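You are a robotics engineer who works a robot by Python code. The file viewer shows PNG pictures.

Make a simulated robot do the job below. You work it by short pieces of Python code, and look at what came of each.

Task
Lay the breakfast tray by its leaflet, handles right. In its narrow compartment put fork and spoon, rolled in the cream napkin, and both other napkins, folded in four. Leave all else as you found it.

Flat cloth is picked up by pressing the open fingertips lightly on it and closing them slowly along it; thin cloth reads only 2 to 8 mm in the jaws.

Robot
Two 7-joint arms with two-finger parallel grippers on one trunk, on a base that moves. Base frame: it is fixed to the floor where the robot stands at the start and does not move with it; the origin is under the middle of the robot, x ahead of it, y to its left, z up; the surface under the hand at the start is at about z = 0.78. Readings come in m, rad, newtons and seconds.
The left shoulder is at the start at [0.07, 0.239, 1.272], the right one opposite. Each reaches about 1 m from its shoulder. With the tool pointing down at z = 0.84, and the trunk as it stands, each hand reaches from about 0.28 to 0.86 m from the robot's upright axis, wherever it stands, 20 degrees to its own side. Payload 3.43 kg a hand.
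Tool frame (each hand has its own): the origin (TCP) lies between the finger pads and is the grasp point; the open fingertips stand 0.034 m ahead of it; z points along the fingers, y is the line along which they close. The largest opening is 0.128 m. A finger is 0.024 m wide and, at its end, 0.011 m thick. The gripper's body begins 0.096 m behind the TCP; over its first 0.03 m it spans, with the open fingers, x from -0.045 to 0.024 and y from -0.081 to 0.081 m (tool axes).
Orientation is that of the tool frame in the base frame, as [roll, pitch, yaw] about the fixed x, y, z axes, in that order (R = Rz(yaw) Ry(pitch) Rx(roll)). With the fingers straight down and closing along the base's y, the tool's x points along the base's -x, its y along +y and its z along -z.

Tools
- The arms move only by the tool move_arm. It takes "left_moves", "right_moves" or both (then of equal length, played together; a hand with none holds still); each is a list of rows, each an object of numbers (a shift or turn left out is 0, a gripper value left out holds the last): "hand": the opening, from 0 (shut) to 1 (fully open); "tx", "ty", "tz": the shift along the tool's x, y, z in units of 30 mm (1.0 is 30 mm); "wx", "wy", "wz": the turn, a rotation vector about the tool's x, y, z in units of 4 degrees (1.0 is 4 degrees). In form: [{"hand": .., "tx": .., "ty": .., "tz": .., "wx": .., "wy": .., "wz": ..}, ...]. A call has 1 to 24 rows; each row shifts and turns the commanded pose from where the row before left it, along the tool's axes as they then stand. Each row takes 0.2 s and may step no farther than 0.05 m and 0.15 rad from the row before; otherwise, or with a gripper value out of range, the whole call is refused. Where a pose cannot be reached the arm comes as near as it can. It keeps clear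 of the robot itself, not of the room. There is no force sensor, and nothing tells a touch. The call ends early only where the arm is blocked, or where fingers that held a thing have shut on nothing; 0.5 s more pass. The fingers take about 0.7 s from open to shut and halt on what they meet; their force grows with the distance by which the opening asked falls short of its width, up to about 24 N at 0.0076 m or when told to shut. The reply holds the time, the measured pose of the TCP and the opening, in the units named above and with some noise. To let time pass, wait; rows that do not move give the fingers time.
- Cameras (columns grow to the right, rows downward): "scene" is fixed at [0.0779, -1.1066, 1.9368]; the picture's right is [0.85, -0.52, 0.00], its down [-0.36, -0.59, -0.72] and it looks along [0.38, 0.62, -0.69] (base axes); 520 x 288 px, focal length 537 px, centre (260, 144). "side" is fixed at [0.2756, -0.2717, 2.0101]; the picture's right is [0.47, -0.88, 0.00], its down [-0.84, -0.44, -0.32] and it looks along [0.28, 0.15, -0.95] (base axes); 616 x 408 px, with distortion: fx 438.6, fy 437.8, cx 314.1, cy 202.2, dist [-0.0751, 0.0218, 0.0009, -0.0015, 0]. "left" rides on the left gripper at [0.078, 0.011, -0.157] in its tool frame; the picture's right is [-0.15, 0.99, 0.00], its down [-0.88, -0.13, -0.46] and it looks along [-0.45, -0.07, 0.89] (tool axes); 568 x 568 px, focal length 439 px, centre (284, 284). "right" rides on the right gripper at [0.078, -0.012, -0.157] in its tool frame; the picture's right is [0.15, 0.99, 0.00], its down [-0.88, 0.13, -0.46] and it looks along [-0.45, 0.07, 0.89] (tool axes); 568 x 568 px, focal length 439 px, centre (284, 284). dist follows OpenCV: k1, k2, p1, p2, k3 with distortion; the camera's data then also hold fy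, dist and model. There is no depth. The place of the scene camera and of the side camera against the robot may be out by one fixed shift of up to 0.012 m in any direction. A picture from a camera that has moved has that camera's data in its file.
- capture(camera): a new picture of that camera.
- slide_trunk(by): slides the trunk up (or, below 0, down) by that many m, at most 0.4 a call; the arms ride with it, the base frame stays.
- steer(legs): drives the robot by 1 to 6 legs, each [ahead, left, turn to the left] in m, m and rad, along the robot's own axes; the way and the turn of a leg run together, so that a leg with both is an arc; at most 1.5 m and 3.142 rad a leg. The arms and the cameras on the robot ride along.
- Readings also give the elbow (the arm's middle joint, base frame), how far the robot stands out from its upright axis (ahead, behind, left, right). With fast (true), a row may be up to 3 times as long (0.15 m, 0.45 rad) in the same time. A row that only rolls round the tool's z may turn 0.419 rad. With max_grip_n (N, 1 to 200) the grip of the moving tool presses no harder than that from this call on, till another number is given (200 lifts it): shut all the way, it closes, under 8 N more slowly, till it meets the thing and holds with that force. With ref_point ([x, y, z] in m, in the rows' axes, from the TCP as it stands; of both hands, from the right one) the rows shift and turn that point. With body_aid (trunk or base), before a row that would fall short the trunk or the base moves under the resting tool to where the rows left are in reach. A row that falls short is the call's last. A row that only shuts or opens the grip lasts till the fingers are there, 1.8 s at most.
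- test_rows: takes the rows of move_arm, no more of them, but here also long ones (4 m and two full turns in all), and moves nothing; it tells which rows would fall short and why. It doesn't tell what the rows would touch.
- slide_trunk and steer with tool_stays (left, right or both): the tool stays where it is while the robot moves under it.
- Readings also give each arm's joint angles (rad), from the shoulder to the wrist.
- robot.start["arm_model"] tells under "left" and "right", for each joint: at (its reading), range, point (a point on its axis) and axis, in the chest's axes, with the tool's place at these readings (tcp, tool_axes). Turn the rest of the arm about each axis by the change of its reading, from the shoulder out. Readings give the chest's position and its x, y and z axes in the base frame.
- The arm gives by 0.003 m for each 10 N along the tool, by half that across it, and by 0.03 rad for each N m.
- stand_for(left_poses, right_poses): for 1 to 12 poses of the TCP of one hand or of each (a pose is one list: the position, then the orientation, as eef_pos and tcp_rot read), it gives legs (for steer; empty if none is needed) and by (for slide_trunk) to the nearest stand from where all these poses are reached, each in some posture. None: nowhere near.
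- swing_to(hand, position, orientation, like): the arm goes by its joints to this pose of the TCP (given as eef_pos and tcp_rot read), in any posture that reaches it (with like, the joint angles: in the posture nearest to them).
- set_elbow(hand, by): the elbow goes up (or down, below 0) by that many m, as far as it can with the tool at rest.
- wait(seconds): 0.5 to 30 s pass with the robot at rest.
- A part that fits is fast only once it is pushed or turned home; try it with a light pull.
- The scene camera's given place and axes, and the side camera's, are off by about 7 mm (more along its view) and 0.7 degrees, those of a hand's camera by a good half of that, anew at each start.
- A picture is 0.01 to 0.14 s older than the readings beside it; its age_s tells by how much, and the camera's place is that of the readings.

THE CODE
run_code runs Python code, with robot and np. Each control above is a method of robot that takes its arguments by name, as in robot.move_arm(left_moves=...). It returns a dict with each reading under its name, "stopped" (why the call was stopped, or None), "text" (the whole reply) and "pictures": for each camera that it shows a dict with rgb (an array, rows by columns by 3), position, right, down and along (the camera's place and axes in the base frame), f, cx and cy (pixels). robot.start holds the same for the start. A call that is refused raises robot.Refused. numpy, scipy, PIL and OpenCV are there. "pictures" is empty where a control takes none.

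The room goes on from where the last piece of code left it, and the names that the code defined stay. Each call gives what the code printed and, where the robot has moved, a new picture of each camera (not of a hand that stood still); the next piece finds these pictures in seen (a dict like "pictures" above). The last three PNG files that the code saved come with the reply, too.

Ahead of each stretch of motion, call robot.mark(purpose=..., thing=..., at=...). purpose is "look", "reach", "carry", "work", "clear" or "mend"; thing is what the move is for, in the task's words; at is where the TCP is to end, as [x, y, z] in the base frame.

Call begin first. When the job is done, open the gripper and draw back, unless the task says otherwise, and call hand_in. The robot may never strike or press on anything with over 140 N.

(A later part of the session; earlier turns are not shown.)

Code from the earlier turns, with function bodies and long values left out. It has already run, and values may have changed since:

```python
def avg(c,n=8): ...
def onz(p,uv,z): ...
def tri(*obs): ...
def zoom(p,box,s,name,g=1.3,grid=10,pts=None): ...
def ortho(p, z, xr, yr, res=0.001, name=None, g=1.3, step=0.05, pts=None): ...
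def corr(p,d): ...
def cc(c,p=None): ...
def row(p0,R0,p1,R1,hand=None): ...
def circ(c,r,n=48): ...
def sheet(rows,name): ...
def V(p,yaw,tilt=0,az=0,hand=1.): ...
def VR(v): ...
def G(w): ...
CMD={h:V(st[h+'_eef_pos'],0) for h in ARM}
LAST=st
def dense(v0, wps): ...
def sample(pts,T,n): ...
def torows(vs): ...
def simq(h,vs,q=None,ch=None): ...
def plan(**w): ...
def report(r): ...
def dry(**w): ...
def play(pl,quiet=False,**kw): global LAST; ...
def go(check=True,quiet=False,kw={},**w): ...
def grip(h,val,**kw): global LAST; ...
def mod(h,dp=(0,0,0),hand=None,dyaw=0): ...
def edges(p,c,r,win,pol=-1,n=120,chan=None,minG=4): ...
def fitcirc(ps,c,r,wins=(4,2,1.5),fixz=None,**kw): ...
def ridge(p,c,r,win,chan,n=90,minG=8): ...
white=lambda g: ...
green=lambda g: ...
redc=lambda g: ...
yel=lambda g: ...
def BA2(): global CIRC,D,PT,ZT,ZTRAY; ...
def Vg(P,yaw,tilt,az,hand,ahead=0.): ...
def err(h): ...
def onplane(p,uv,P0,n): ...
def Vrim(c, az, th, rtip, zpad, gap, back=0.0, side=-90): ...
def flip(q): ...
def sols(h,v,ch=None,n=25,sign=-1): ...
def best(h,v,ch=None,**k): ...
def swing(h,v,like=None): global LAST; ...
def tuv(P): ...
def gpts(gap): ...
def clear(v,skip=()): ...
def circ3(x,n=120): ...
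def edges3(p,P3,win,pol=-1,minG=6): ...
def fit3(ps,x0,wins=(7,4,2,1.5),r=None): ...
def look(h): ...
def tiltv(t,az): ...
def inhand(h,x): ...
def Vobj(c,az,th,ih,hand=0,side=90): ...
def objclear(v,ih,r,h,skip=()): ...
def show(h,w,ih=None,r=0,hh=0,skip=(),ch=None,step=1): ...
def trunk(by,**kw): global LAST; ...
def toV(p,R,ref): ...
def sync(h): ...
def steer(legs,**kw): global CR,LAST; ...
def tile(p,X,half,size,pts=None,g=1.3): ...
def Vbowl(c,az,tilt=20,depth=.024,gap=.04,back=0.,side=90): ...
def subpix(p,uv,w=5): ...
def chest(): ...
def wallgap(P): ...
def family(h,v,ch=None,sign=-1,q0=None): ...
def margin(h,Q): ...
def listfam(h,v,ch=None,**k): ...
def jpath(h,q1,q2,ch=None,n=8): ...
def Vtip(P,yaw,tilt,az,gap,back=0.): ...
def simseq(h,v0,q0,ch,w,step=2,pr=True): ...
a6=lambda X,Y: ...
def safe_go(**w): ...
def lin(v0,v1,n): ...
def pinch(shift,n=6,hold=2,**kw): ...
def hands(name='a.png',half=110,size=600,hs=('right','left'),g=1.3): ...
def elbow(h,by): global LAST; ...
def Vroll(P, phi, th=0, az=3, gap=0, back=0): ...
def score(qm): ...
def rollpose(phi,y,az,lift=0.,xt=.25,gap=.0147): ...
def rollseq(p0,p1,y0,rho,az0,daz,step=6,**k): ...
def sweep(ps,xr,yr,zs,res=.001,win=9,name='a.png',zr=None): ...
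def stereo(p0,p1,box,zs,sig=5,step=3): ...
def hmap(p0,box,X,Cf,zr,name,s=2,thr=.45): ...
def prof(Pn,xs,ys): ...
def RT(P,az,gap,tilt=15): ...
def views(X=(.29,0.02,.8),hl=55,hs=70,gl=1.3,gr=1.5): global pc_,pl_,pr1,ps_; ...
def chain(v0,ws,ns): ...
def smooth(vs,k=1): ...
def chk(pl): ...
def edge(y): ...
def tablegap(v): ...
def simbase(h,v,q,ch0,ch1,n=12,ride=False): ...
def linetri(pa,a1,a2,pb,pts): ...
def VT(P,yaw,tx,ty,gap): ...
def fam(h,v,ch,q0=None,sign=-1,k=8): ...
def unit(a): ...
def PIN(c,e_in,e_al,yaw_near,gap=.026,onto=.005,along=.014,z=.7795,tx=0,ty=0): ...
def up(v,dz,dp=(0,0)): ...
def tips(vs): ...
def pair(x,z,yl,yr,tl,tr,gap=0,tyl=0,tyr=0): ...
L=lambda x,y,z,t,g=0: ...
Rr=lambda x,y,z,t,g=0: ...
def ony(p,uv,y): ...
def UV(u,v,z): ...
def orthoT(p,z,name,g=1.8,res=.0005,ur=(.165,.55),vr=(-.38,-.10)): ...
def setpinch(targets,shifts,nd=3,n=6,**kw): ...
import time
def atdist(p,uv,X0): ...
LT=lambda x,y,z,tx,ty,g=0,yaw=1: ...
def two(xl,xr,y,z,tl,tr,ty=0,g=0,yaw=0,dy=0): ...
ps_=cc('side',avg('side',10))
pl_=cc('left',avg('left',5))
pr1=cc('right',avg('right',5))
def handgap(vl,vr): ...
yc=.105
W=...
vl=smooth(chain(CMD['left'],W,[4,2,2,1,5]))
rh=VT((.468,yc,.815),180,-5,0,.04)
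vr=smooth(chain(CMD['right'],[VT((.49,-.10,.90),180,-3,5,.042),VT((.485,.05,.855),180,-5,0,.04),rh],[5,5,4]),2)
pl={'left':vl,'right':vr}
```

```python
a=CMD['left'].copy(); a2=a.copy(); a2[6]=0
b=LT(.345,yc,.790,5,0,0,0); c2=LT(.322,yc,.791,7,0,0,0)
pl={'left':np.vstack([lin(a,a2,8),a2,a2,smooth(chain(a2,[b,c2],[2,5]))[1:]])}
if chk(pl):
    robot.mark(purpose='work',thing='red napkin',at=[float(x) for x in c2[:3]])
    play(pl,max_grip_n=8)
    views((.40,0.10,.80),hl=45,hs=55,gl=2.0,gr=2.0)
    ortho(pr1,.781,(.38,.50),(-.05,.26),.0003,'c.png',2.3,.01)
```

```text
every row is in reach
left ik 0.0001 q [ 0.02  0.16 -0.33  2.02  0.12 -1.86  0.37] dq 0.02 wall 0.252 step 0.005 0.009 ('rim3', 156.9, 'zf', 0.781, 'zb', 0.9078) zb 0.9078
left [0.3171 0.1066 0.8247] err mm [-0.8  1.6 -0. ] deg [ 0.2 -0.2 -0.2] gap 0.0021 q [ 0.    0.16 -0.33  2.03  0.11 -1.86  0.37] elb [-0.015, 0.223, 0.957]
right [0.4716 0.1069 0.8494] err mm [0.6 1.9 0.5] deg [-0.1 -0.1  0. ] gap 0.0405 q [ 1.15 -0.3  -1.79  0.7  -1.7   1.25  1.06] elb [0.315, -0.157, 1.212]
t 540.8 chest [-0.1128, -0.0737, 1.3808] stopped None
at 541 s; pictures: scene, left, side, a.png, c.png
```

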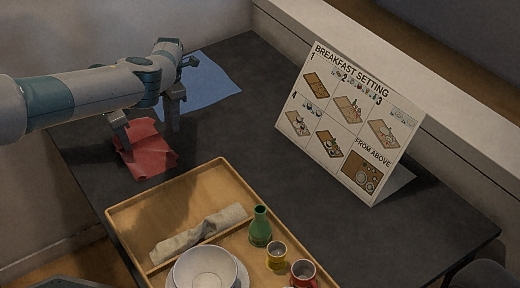

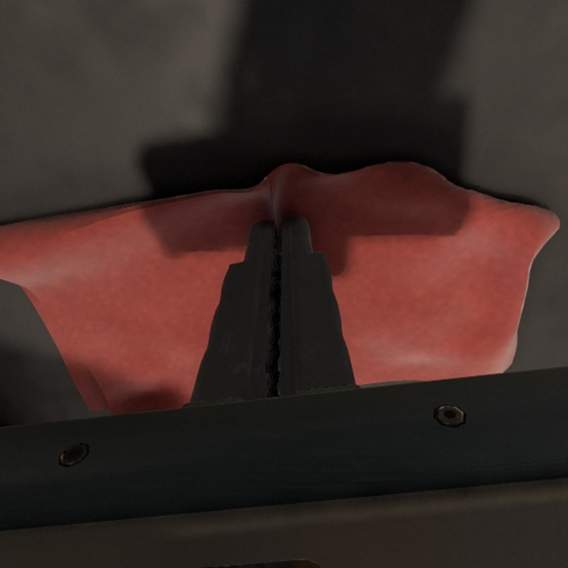

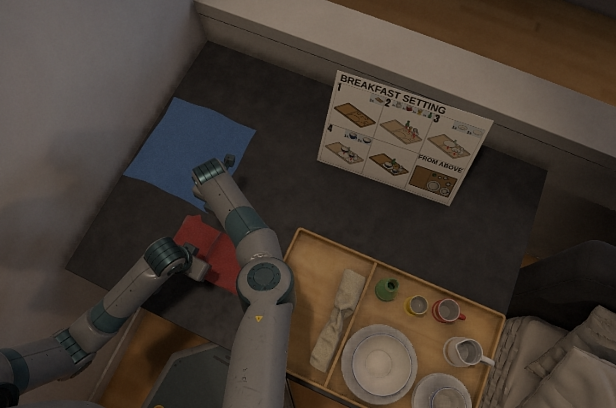

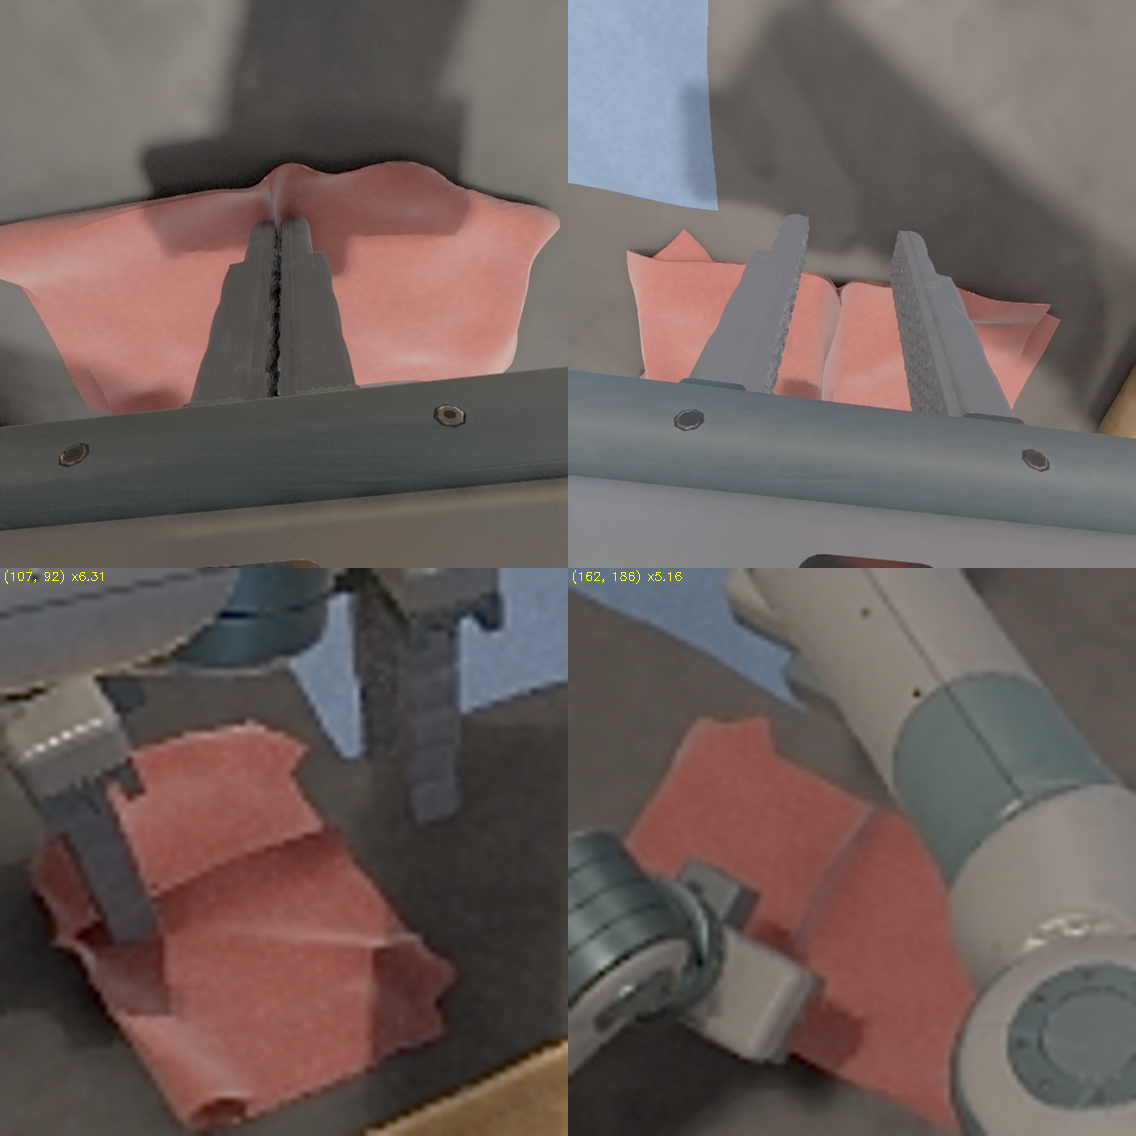

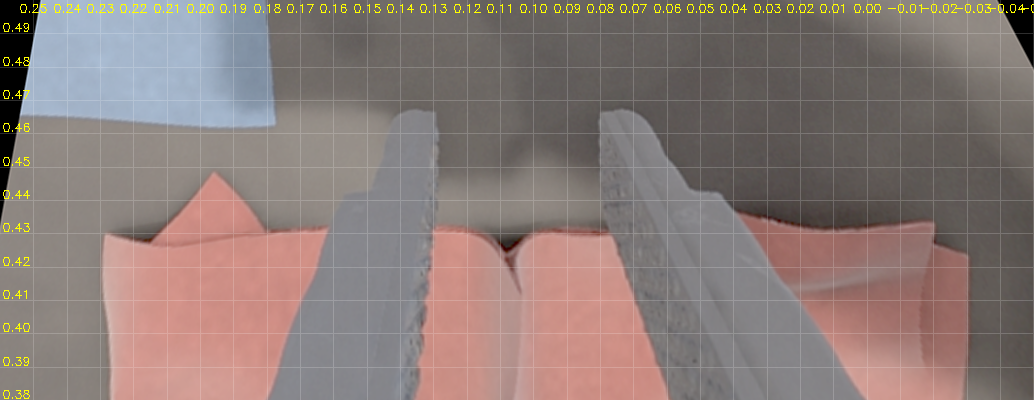

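```python
pr1=cc('right',avg('right',10)); pc_=cc('scene',avg('scene',10))
zoom(pr1,(225,265,340,335),10,'a.png',2.6,10)
zoom(pr1,(330,270,500,360),6.5,'b.png',2.6,10)
zoom(pc_,(108,110,185,185),13,'c.png',2.0,10)
```

```text
at 541 s; pictures: a.png, b.png, c.png
```

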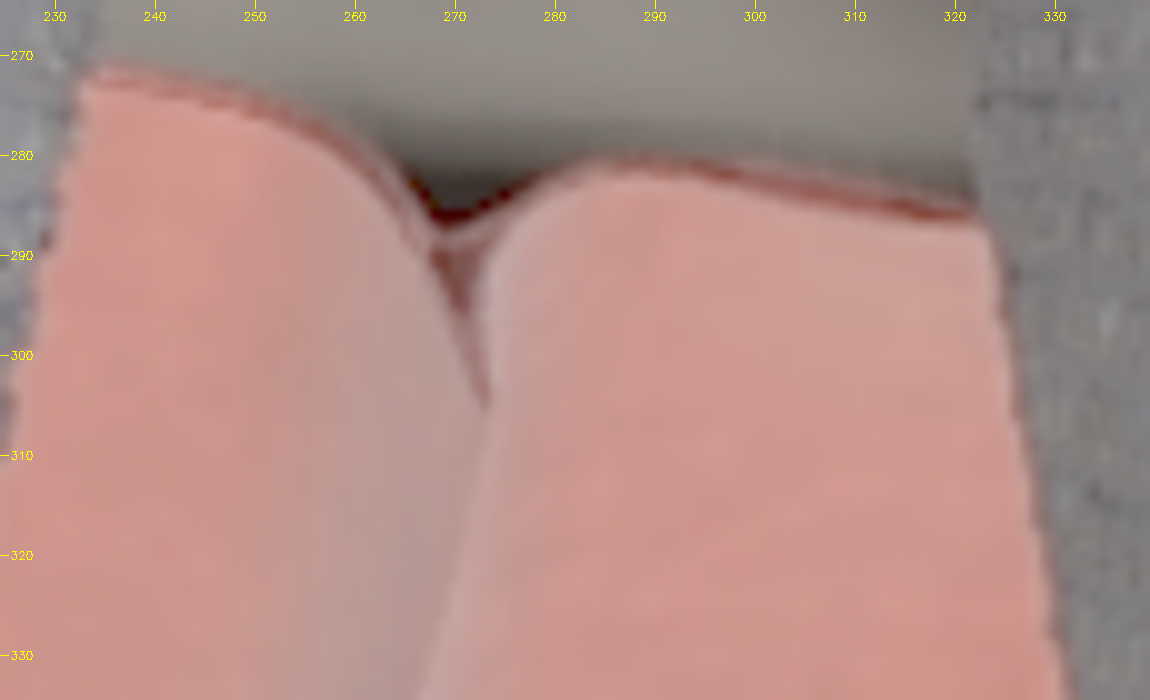

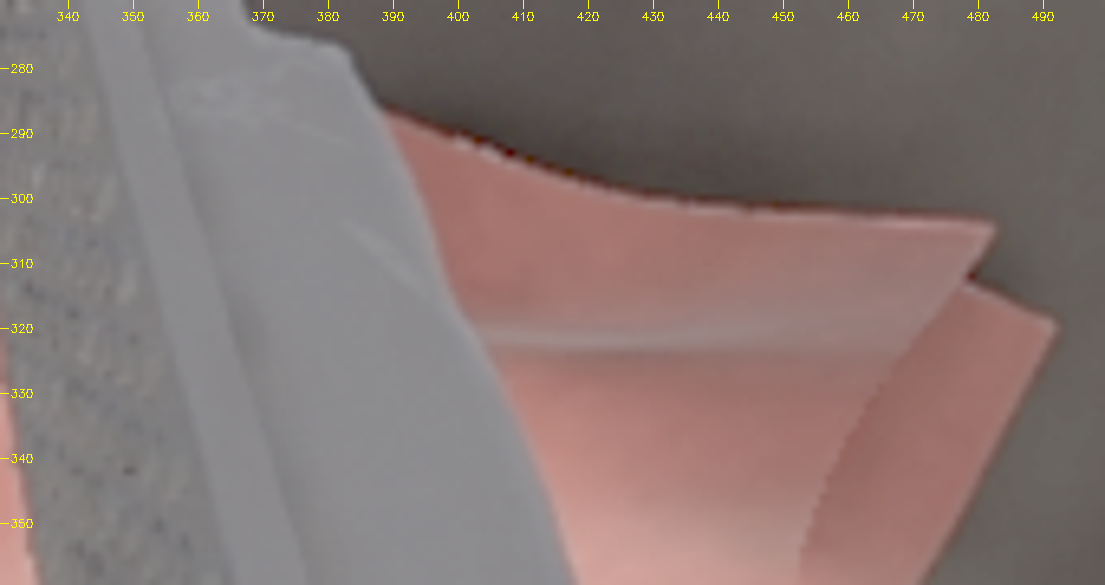

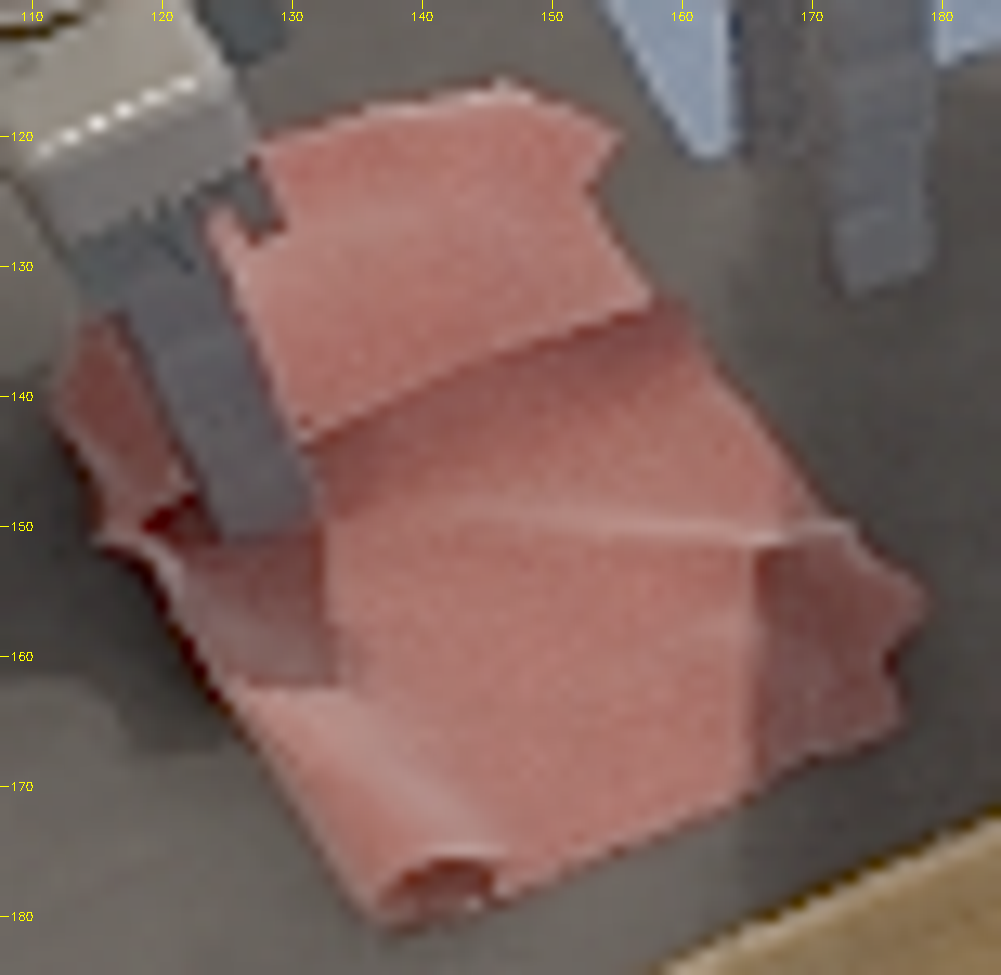

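```python
RT2=lambda x,y,z,tx,ty=0,g=0,yaw=180: VT((x,y,z),yaw,tx,ty,g)
a=RT2(.4235,.1065,.7798,-6,0,.042); a2=RT2(.4235,.1065,.7798,-6,0,0)
vr=np.vstack([smooth(chain(CMD['right'],[RT2(.428,.1065,.808,-6,0,.042),up(a,.008),a],[4,3,2])),a,lin(a,a2,9)[1:],a2,a2])
l1=LT(.322,yc,.789,13,0,0,0)
vl=np.vstack([lin(CMD['left'],l1,5)]+[l1]*(len(vr)-6))
pl={'left':vl,'right':vr}; print([round(float(handgap(a_,b_)),3) for a_,b_ in zip(vl,vr)])
if chk(pl):
    robot.mark(purpose='reach',thing='red napkin',at=[float(x) for x in a[:3]])
    play(pl,max_grip_n=8)
    pr1=cc('right',avg('right',6)); zoom(pr1,(180,160,400,300),5,'a.png',2.8,20)
```

```text
[0.086, 0.079, 0.073, 0.066, 0.061, 0.06, 0.057, 0.056, 0.056, 0.057, 0.057, 0.057, 0.057, 0.057, 0.057, 0.057, 0.057, 0.057, 0.057, 0.057, 0.057, 0.057]
every row is in reach
left ik 0.0001 q [-0.05  0.17 -0.34  2.06  0.06 -1.75  0.39] dq 0.02 wall 0.243 step 0.001 0.021 ('rim3', 168.3, 'zf', 0.7882, 'zb', 0.9103) zb 0.9103
right ik 0.0002 q [ 1.09 -0.27 -1.83  0.8  -1.73  1.21  1.15] dq 0.05 wall 0.65 step 0.01 0.004 ('rim3', 152.0, 'zf', 0.7805, 'zb', 0.9066) zb 0.9066
left [0.3138 0.1055 0.8216] err mm [-0.6  0.5 -0.5] deg [-0.1 -0.3 -0.1] gap 0.0021 q [-0.06  0.18 -0.34  2.08  0.07 -1.74  0.38] elb [-0.042, 0.229, 0.957]
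right [0.4276 0.1084 0.8161] err mm [0.5 1.9 2.5] deg [-0.   0.1  0.3] gap 0.0032 q [ 1.1  -0.27 -1.83  0.81 -1.73  1.22  1.16] elb [0.309, -0.168, 1.19]
t 552.0 chest [-0.1137, -0.0739, 1.3808] stopped None
at 552 s; pictures: scene, right, left, side, a.png
```

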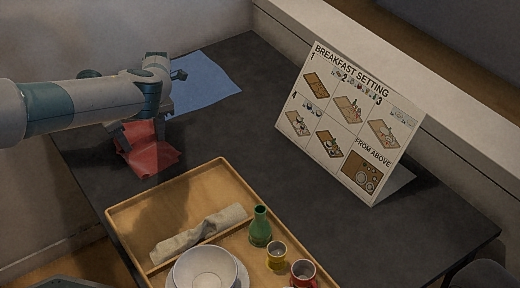

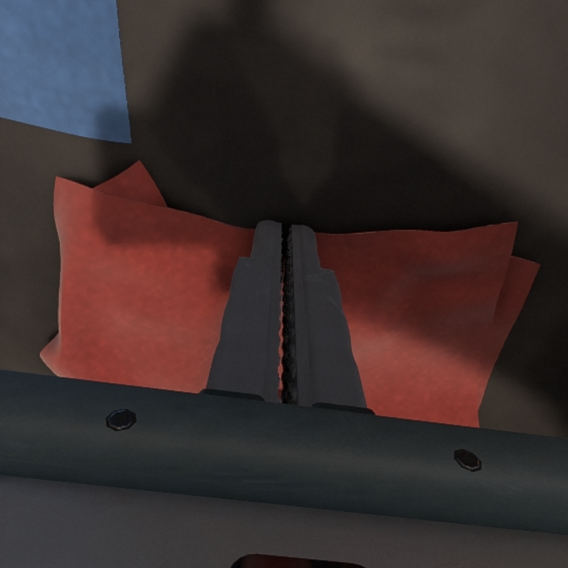

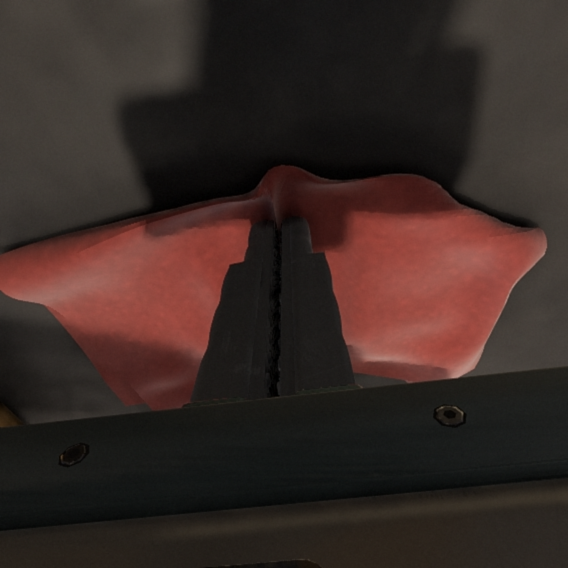

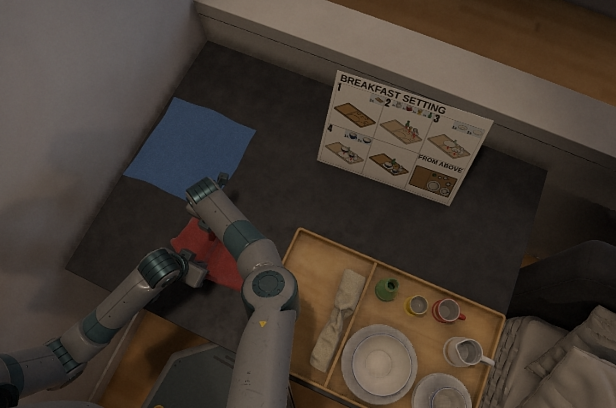

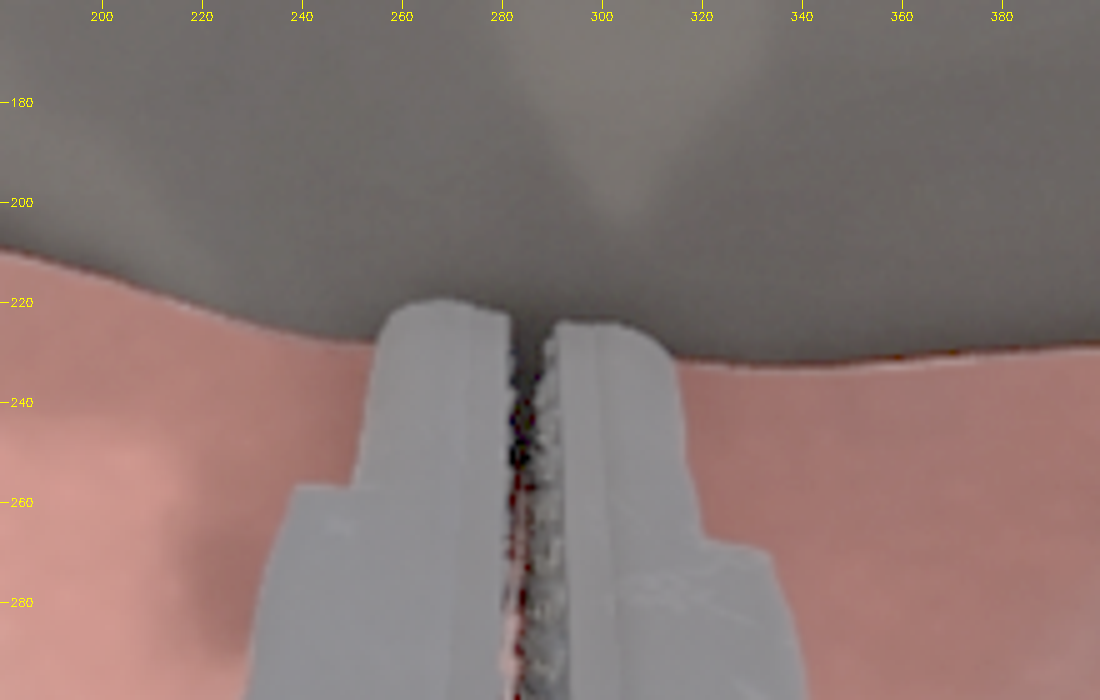

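```python
print([onz(pr1,uv,.781).round(4) for uv in [(539,264),(517,222),(139,160),(55,177)]])
def two(xl,y,z,tl,tr,ty=0,g=0,yaw=0,d=.104,dz=0):
    e=np.array([np.cos(np.radians(yaw)),np.sin(np.radians(yaw))])
    return VT((xl,y,z),yaw,tl,ty,g),VT((xl+d*e[0],y+d*e[1],z+dz),180+yaw,tr,ty,g)
W=[two(.323,.106,.80,14,-6,d=.102,dz=-.005),two(.335,.106,.865,20,-5)]
pl={'left':smooth(chain(CMD['left'],[w[0] for w in W],[2,5])),'right':smooth(chain(CMD['right'],[w[1] for w in W],[2,5]))}
if chk(pl):
    robot.mark(purpose='work',thing='red napkin',at=[float(x) for x in W[-1][1][:3]])
    play(pl,max_grip_n=8)
    views((.39,0.10,.82),hl=45,hs=55,gl=2.2,gr=2.2)
```

```text
[array([ 0.4362, -0.0144,  0.781 ]), array([0.4551, 0.0057, 0.781 ]), array([0.4555, 0.1744, 0.781 ]), array([0.4419, 0.2106, 0.781 ])]
every row is in reach
left ik 0.0002 q [-0.02  0.18 -0.34  2.25  0.04 -1.85  0.39] dq 0.03 wall 0.241 step 0.013 0.021 ('rim3', 168.3, 'zf', 0.7882, 'zb', 0.9103) zb 0.9103
right ik 0.0002 q [ 1.23 -0.21 -1.78  1.   -1.7   1.3   1.26] dq 0.03 wall 0.661 step 0.014 0.003 ('rim3', 158.0, 'zf', 0.7805, 'zb', 0.9066) zb 0.9066
left [0.323  0.1063 0.8967] err mm [-0.4  0.3 -0.2] deg [ 0.  -0.1 -0.1] gap 0.0021 q [-0.03  0.18 -0.34  2.27  0.03 -1.85  0.39] elb [-0.03, 0.231, 0.957]
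right [0.4419 0.1061 0.8994] err mm [-0.1  0.1  0.5] deg [0.  0.3 0.2] gap 0.0032 q [ 1.24 -0.21 -1.78  1.02 -1.7   1.31  1.26] elb [0.341, -0.195, 1.239]
t 554.7 chest [-0.1128, -0.0738, 1.3808] stopped None
at 555 s; pictures: scene, right, left, side, a.png
```

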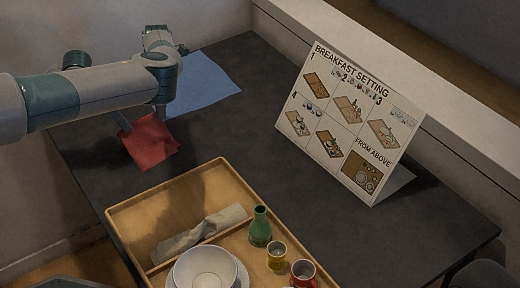

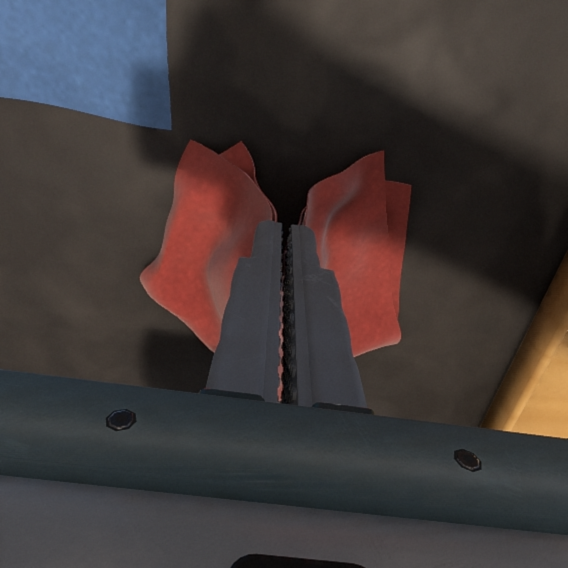

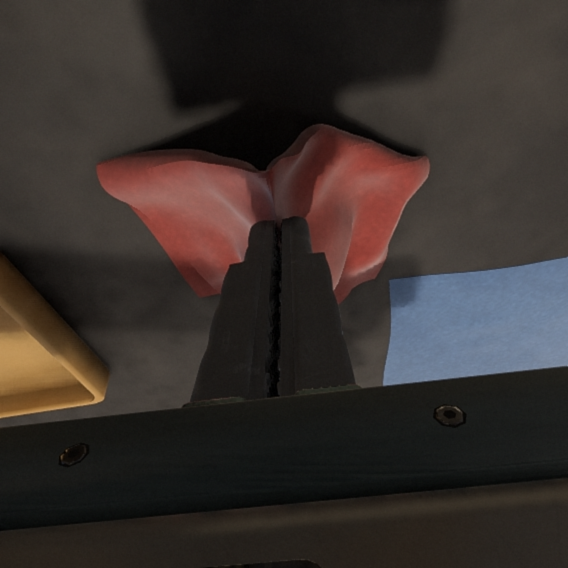

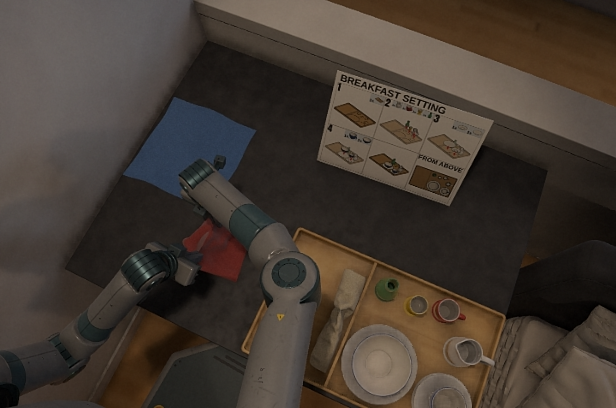

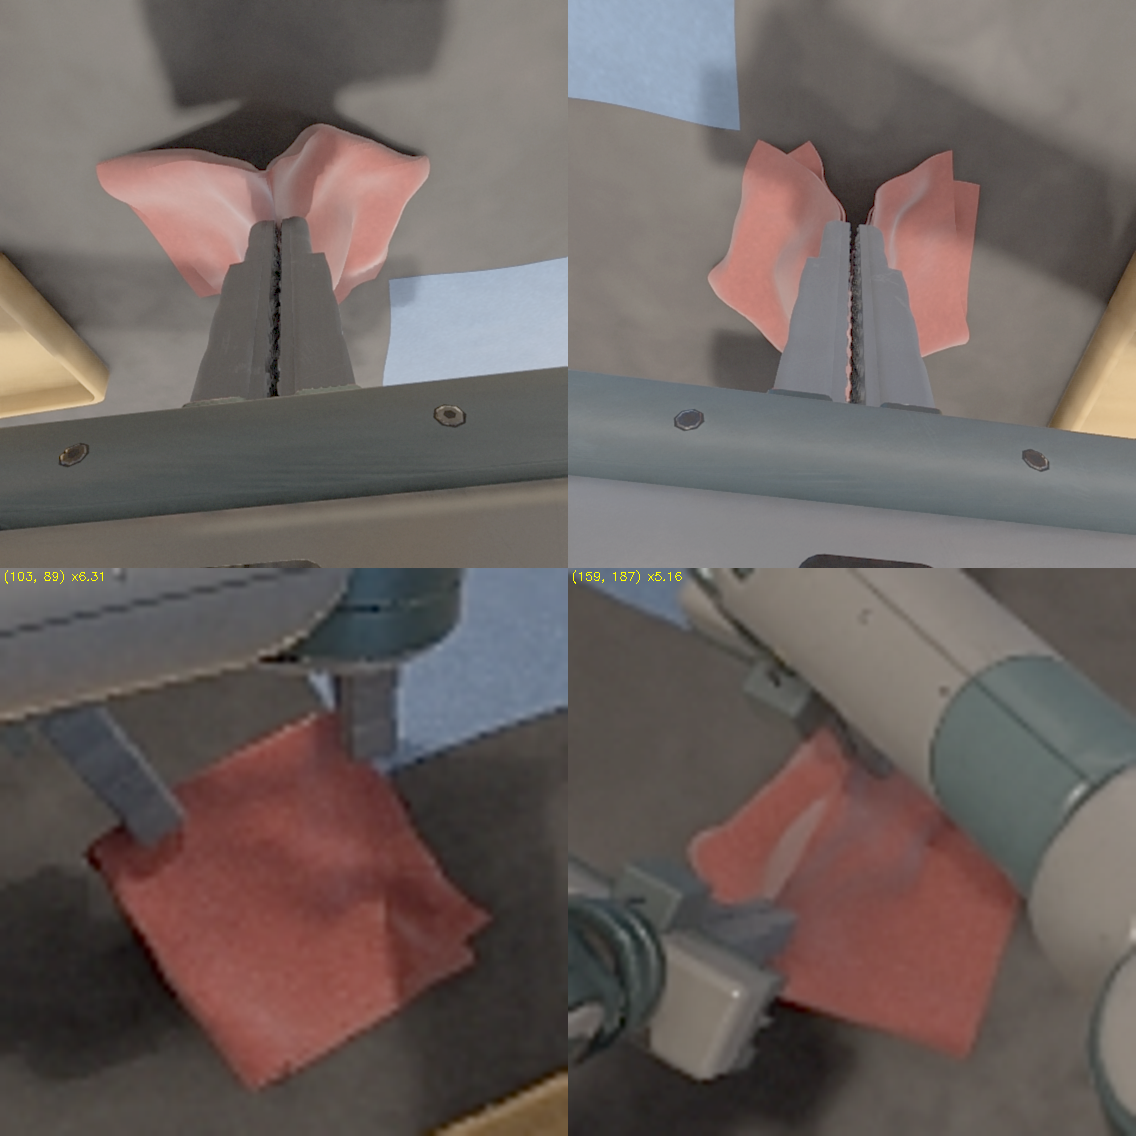

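```python
def twoT(u,v,z,tl,tr,ty=0,g=0,d=.104,yaw=3.5):
    p=UV(u,v,z); return two(p[0],p[1],z,tl,tr,ty,g,yaw,d)
W=[two(.36,.09,.935,27,-4,yaw=1),two(.39,.02,.962,30,-4,yaw=2),twoT(.400,-.115,.958,28,-4)]
pl={'left':smooth(chain(CMD['left'],[w[0] for w in W],[5,5,7]),3),'right':smooth(chain(CMD['right'],[w[1] for w in W],[5,5,7]),3)}
print(min(handgap(a_,b_) for a_,b_ in zip(pl['left'],pl['right'])))
if chk(pl):
    robot.mark(purpose='carry',thing='red napkin',at=[float(x) for x in W[-1][1][:3]])
    play(pl,max_grip_n=8); time.sleep(1.5)
    views((.45,-.09,.87),hl=55,hs=55,gl=2.2,gr=2.0)
```

```text
0.07279482581650434
every row is in reach
left ik 0.0 q [ 0.24 -0.18 -0.65  2.06 -0.31 -1.95  0.56] dq 0.04 wall 0.242 step 0.016 0.025 ('rim3', 144.9, 'zf', 0.9538, 'zb', 1.0597) zb 0.979
right ik 0.0002 q [ 1.4   0.22 -1.72  1.37 -1.63  1.38  1.1 ] dq 0.03 wall 0.689 step 0.016 0.005 ('rim3', 150.2, 'zf', 0.9591, 'zb', 1.0857) zb 0.9924
left [ 0.3892 -0.0898  0.9881] err mm [-1.1  0.6  0.1] deg [-0.  -0.1 -0.3] gap 0.0021 q [ 0.27 -0.11 -0.71  2.09 -0.24 -1.98  0.64] elb [0.091, 0.096, 0.981]
right [ 0.5122 -0.0839  0.9927] err mm [-0.3  0.1  0.8] deg [-0.2  0.1 -0.2] gap 0.0032 q [ 1.4   0.22 -1.72  1.38 -1.64  1.39  1.12] elb [0.372, -0.375, 1.306]
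t 559.6 chest [-0.112, -0.0758, 1.3812] stopped None
at 560 s; pictures: scene, right, left, side, a.png
```

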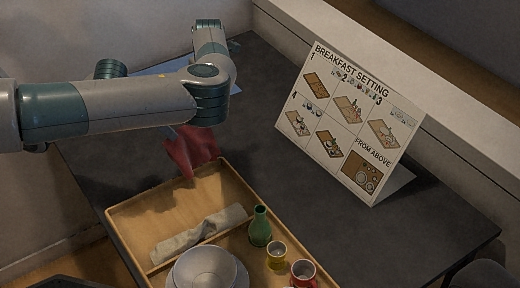

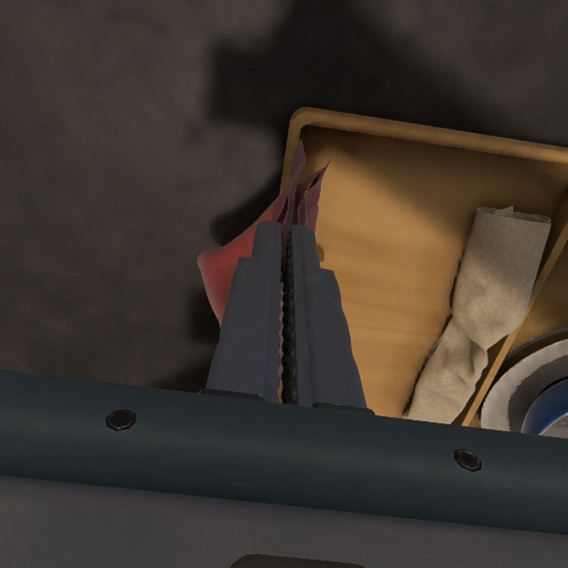

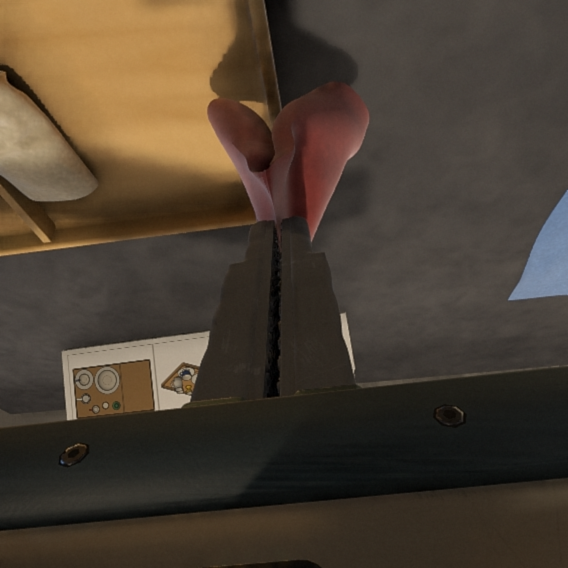

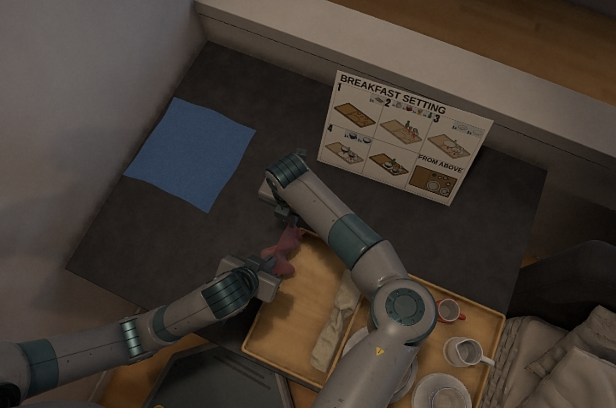

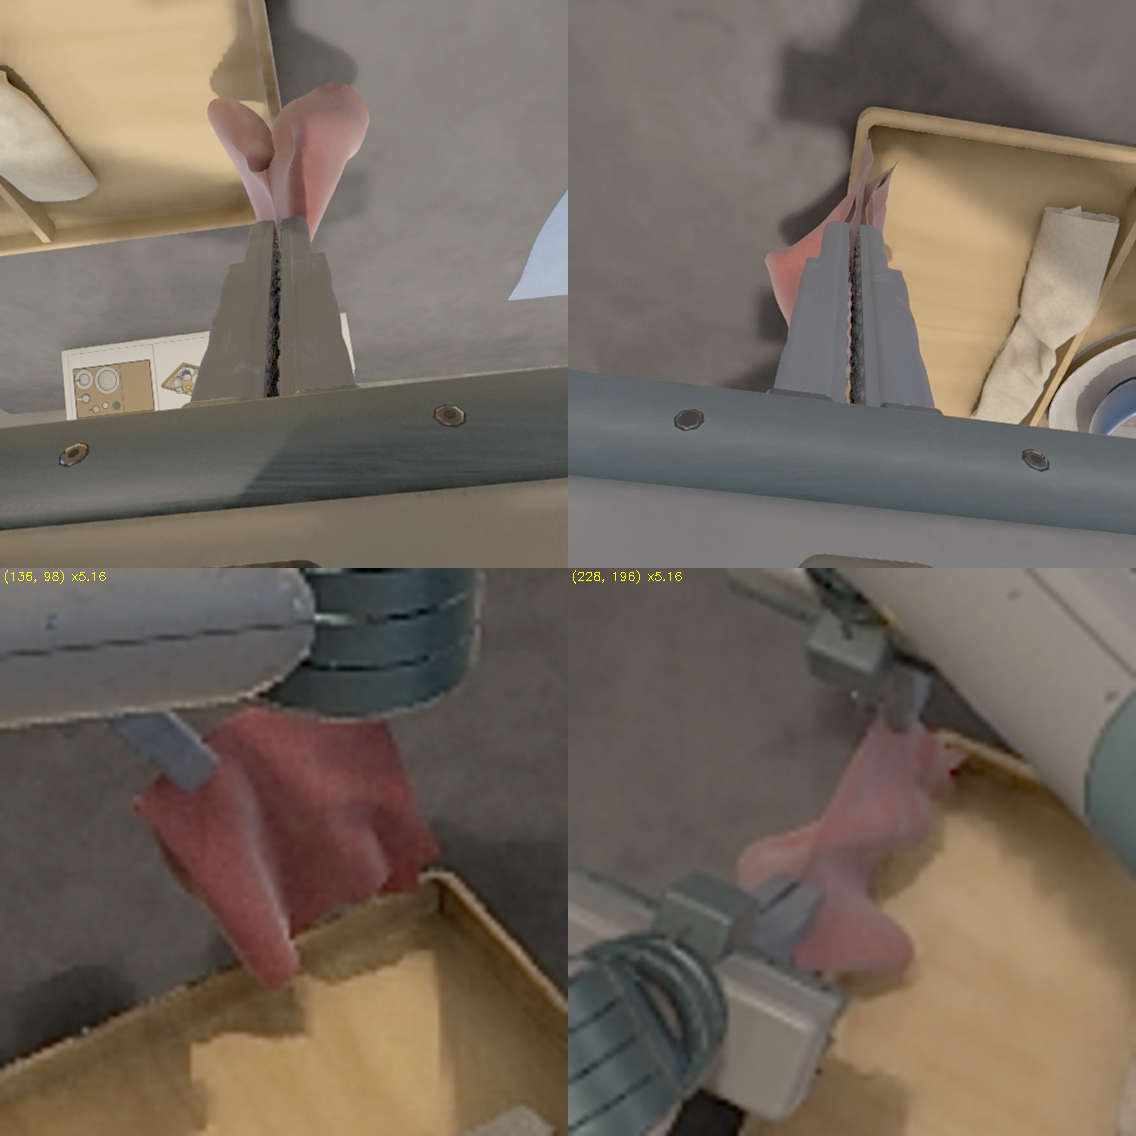

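```python
for n_,obs in [('far R',((pr1,(330,160)),(ps_,(228+(967-568)/5.16,196+(755-568)/5.16)))),('far R sc',((pr1,(330,160)),(pc_,(220.7,152.7)))),('crease R',((pl_,(210,103)),(pc_,(136+283/5.16,98+(987-568)/5.16)))),('crease L',((pr1,(198,258)),(ps_,(228+(740-568)/5.16,196+(865-568)/5.16))))]:
    X,e=tri(*obs); print(n_,X.round(3),tuv(X).round(3),e)
X=onz(pr1,(303,140),.835); print(tuv(X))
zoom(pr1,(185,125,345,335),5,'b.png',2.6,20)
zoom(pl_,(195,70,385,250),5.5,'c.png',2.6,20)
```

```text
far R [ 0.528 -0.113  0.85 ] [ 0.521 -0.145] [array([ 1.9, -0.6]), array([-0.5,  0. ])]
far R sc [ 0.529 -0.112  0.852] [ 0.521 -0.144] [array([ 0.7, -0.8]), array([-0.2, -0. ])]
crease R [ 0.421 -0.134  0.819] [ 0.412 -0.16 ] [array([0.9, 2.5]), array([-0.4,  0.5])]
crease L [ 0.424 -0.032  0.83 ] [ 0.421 -0.058] [array([ 1.3, -0. ]), array([-0.4, -0.1])]
[ 0.52669606 -0.12445338]
at 560 s; pictures: b.png, c.png
```

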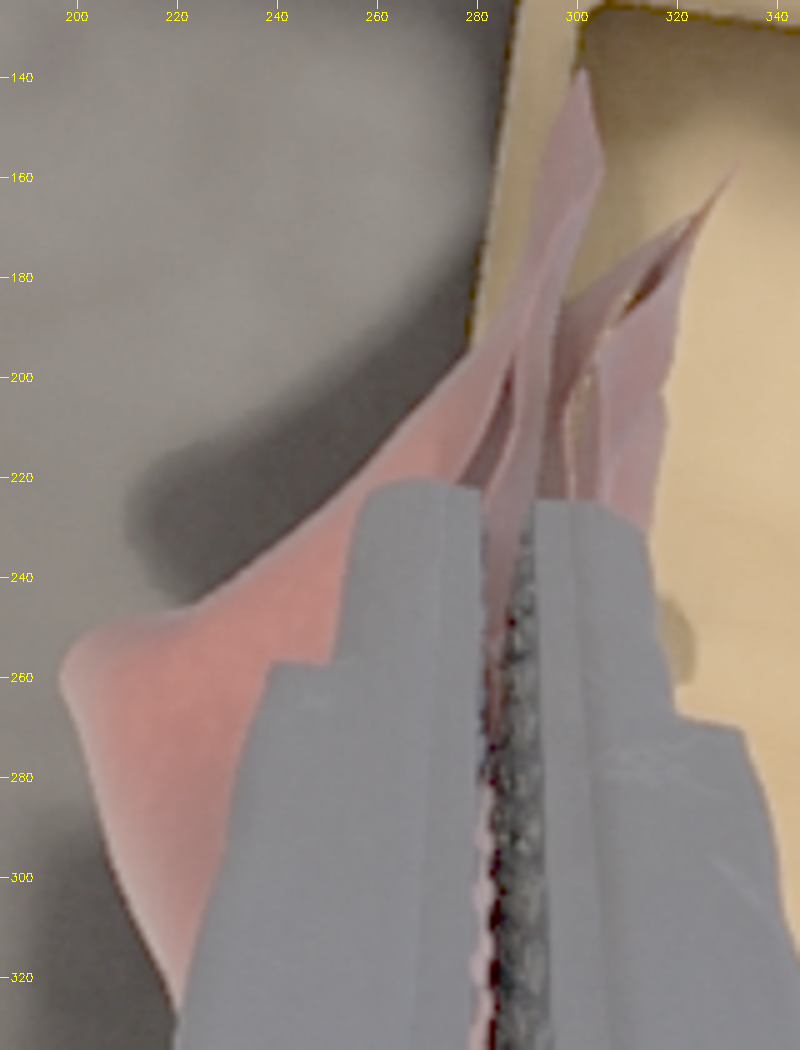

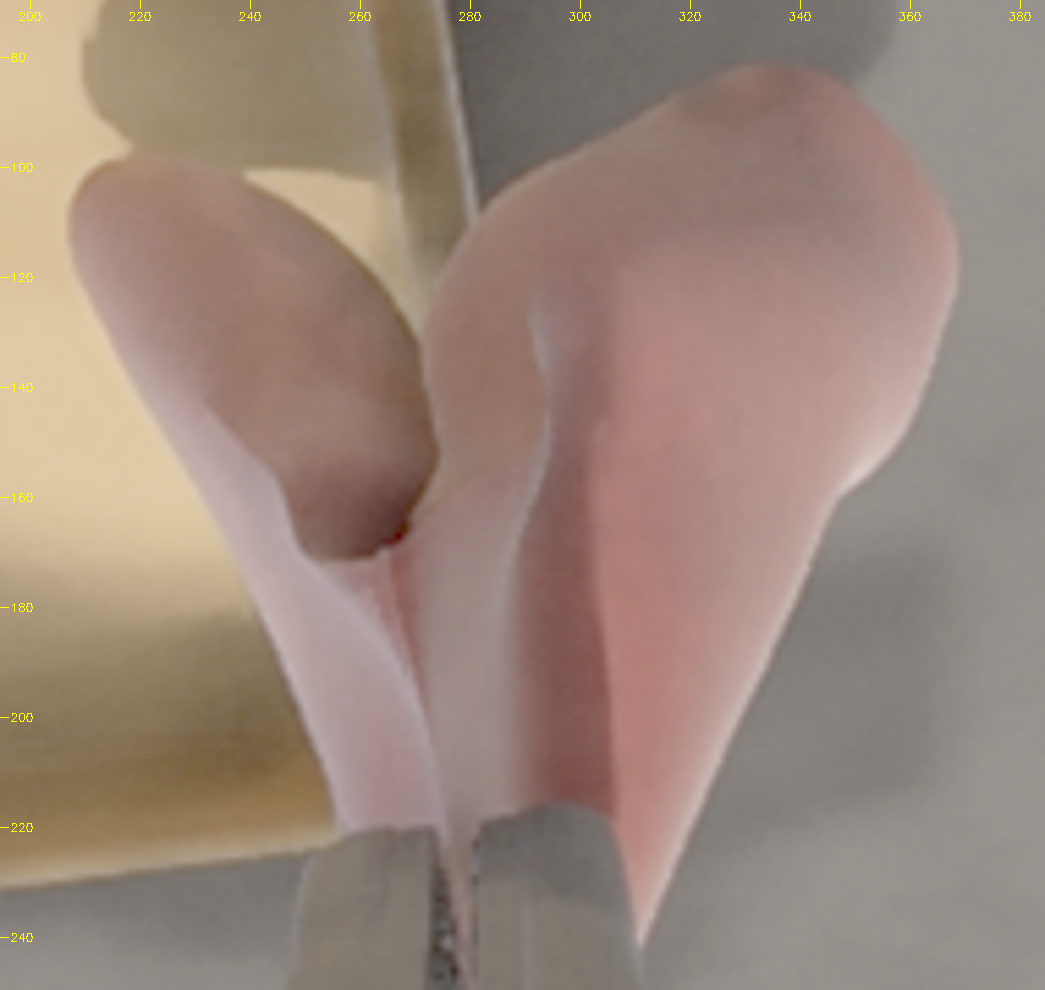

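```python
ql=np.array(LAST['left_joint angles'])
print('now'); fam('left',CMD['left'],chest(),ql,k=10)
print('upright'); fam('left',twoT(.39,-.07,.93,6,-4)[0],chest(),ql,k=10)
print('end'); fam('left',twoT(.39,-.26,.795,4,-4,5)[0],chest(),ql,k=10)
```

```text
now
   [ 0.1  -0.38 -0.48  2.07 -0.52 -1.83  0.26] [ 0.02 -0.01  0.99] 0.48
   [ 0.1  -0.38 -0.48  2.07 -0.52 -1.83  0.26] [ 0.02 -0.01  0.99] 0.48
   [ 0.11 -0.36 -0.49  2.07 -0.5  -1.84  0.28] [ 0.02 -0.    0.99] 0.48
   [ 0.14 -0.32 -0.52  2.07 -0.46 -1.87  0.34] [0.04 0.01 0.99] 0.46
   [ 0.16 -0.28 -0.56  2.07 -0.42 -1.89  0.4 ] [0.05 0.03 0.98] 0.45
   [ 0.16 -0.28 -0.56  2.07 -0.42 -1.89  0.4 ] [0.05 0.03 0.98] 0.45
   [ 0.19 -0.23 -0.6   2.07 -0.38 -1.92  0.46] [0.06 0.05 0.98] 0.43
   [ 0.22 -0.19 -0.63  2.07 -0.33 -1.94  0.52] [0.07 0.06 0.98] 0.42
   [ 0.25 -0.15 -0.67  2.07 -0.29 -1.96  0.58] [0.08 0.08 0.98] 0.4
   [ 0.31 -0.08 -0.74  2.07 -0.2  -1.99  0.71] [0.11 0.11 0.98] 0.37
upright
   [ 1.88 -0.03 -2.55  1.92  1.4  -0.59  1.99] [0.37 0.14 1.48] 0.36
   [ 1.8   0.07 -2.42  1.92  1.36 -0.75  1.94] [0.38 0.18 1.45] 0.32
   [ 1.69  0.18 -2.26  1.92  1.31 -0.93  1.88] [0.38 0.22 1.41] 0.28
   [ 0.71  0.24 -1.    1.92  0.69 -1.99  1.25] [0.24 0.24 1.07] 0.25
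   [ 1.52  0.29 -2.03  1.92  1.23 -1.16  1.8 ] [0.37 0.26 1.34] 0.24
   [ 0.85  0.31 -1.19  1.92  0.84 -1.85  1.4 ] [0.27 0.27 1.12] 0.22
   [ 1.38  0.34 -1.85  1.92  1.16 -1.33  1.73] [0.36 0.28 1.29] 0.22
   [ 0.99  0.35 -1.37  1.92  0.95 -1.72  1.51] [0.3  0.28 1.16] 0.21
   [ 1.23  0.36 -1.67  1.92  1.09 -1.48  1.66] [0.34 0.29 1.24] 0.21
   [ 1.13  0.37 -1.55  1.92  1.04 -1.58  1.6 ] [0.33 0.29 1.21] 0.21
end
   [ 1.39 -0.38 -2.4   1.12  1.68 -0.9   1.61] [ 0.33 -0.01  1.29] 0.51
   [ 0.53 -0.33 -0.84  1.12  0.08 -1.73  0.94] [0.17 0.   1.05] 0.48
   [ 1.31 -0.31 -2.23  1.12  1.5  -1.03  1.61] [0.34 0.01 1.26] 0.49
   [ 0.61 -0.27 -1.01  1.12  0.27 -1.71  1.07] [0.2  0.02 1.06] 0.47
   [ 1.22 -0.25 -2.05  1.12  1.32 -1.17  1.59] [0.33 0.03 1.23] 0.46
   [ 0.7  -0.23 -1.17  1.12  0.46 -1.67  1.19] [0.23 0.04 1.08] 0.45
   [ 1.12 -0.21 -1.88  1.12  1.15 -1.29  1.54] [0.32 0.05 1.19] 0.45
   [ 0.8  -0.2  -1.35  1.12  0.64 -1.6   1.3 ] [0.26 0.05 1.1 ] 0.44
   [ 1.01 -0.19 -1.7   1.12  0.99 -1.41  1.48] [0.3  0.05 1.16] 0.44
   [ 0.94 -0.18 -1.58  1.12  0.87 -1.48  1.43] [0.29 0.06 1.14] 0.44
at 560 s; pictures: none, as the robot has not moved
```

```python
robot.mark(purpose='carry',thing='red napkin',at=[float(x) for x in twoT(.392,-.262,.797,4,-4)[1][:3]])
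elbow('left',.16)
W=[twoT(.394,-.075,.953,14,-5,d=.106),twoT(.392,-.066,.927,6,-6,d=.107)]
pl={'left':smooth(chain(CMD['left'],[w[0] for w in W],[4,3]),2),'right':smooth(chain(CMD['right'],[w[1] for w in W],[4,3]),2)}
print(min(handgap(a_,b_) for a_,b_ in zip(pl['left'],pl['right'])))
if chk(pl):
    play(pl,max_grip_n=8); time.sleep(1.0)
    views((.45,-.06,.85),hl=55,hs=55,gl=2.2,gr=2.0)
```

```text
left [ 0.389  -0.0901  0.9879] err mm [-1.3  0.3 -0.1] deg [ 0.1 -0.4 -0.2] gap 0.0021 q [ 0.95  0.26 -1.47  2.09  0.5  -1.84  1.66] elb [0.298, 0.242, 1.14]
right [ 0.5126 -0.0838  0.9925] err mm [0.1 0.2 0.6] deg [-0.2  0.2 -0.2] gap 0.0032 q [ 1.4   0.22 -1.72  1.38 -1.64  1.39  1.12] elb [0.372, -0.376, 1.306]
t 562.1 chest [-0.111, -0.0755, 1.3816] stopped None
0.04464986488476791
every row is in reach
left ik 0.0001 q [ 0.94  0.35 -1.31  1.92  0.91 -1.76  1.47] dq 0.07 wall 0.21 step 0.01 0.061 ('rim3', 123.5, 'zf', 0.9277, 'zb', 1.0534) zb 1.0534
right ik 0.0001 q [ 1.35  0.1  -1.73  1.23 -1.63  1.37  1.09] dq 0.02 wall 0.822 step 0.01 0.006 ('rim3', 123.4, 'zf', 0.9277, 'zb', 1.0534) zb 1.0534
left [ 0.3907 -0.0417  0.9608] err mm [-1.   0.2 -0. ] deg [ 0.1 -0.2 -0.1] gap 0.0021 q [ 0.94  0.35 -1.32  1.94  0.91 -1.76  1.48] elb [0.29, 0.284, 1.146]
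right [ 0.5053 -0.0347  0.9608] err mm [-0.4  0.7 -0. ] deg [0.  0.  0.1] gap 0.0032 q [ 1.35  0.1  -1.73  1.24 -1.63  1.37  1.1 ] elb [0.371, -0.325, 1.283]
t 565.0 chest [-0.111, -0.0748, 1.3823] stopped None
at 565 s; pictures: scene, right, left, side, a.png
```

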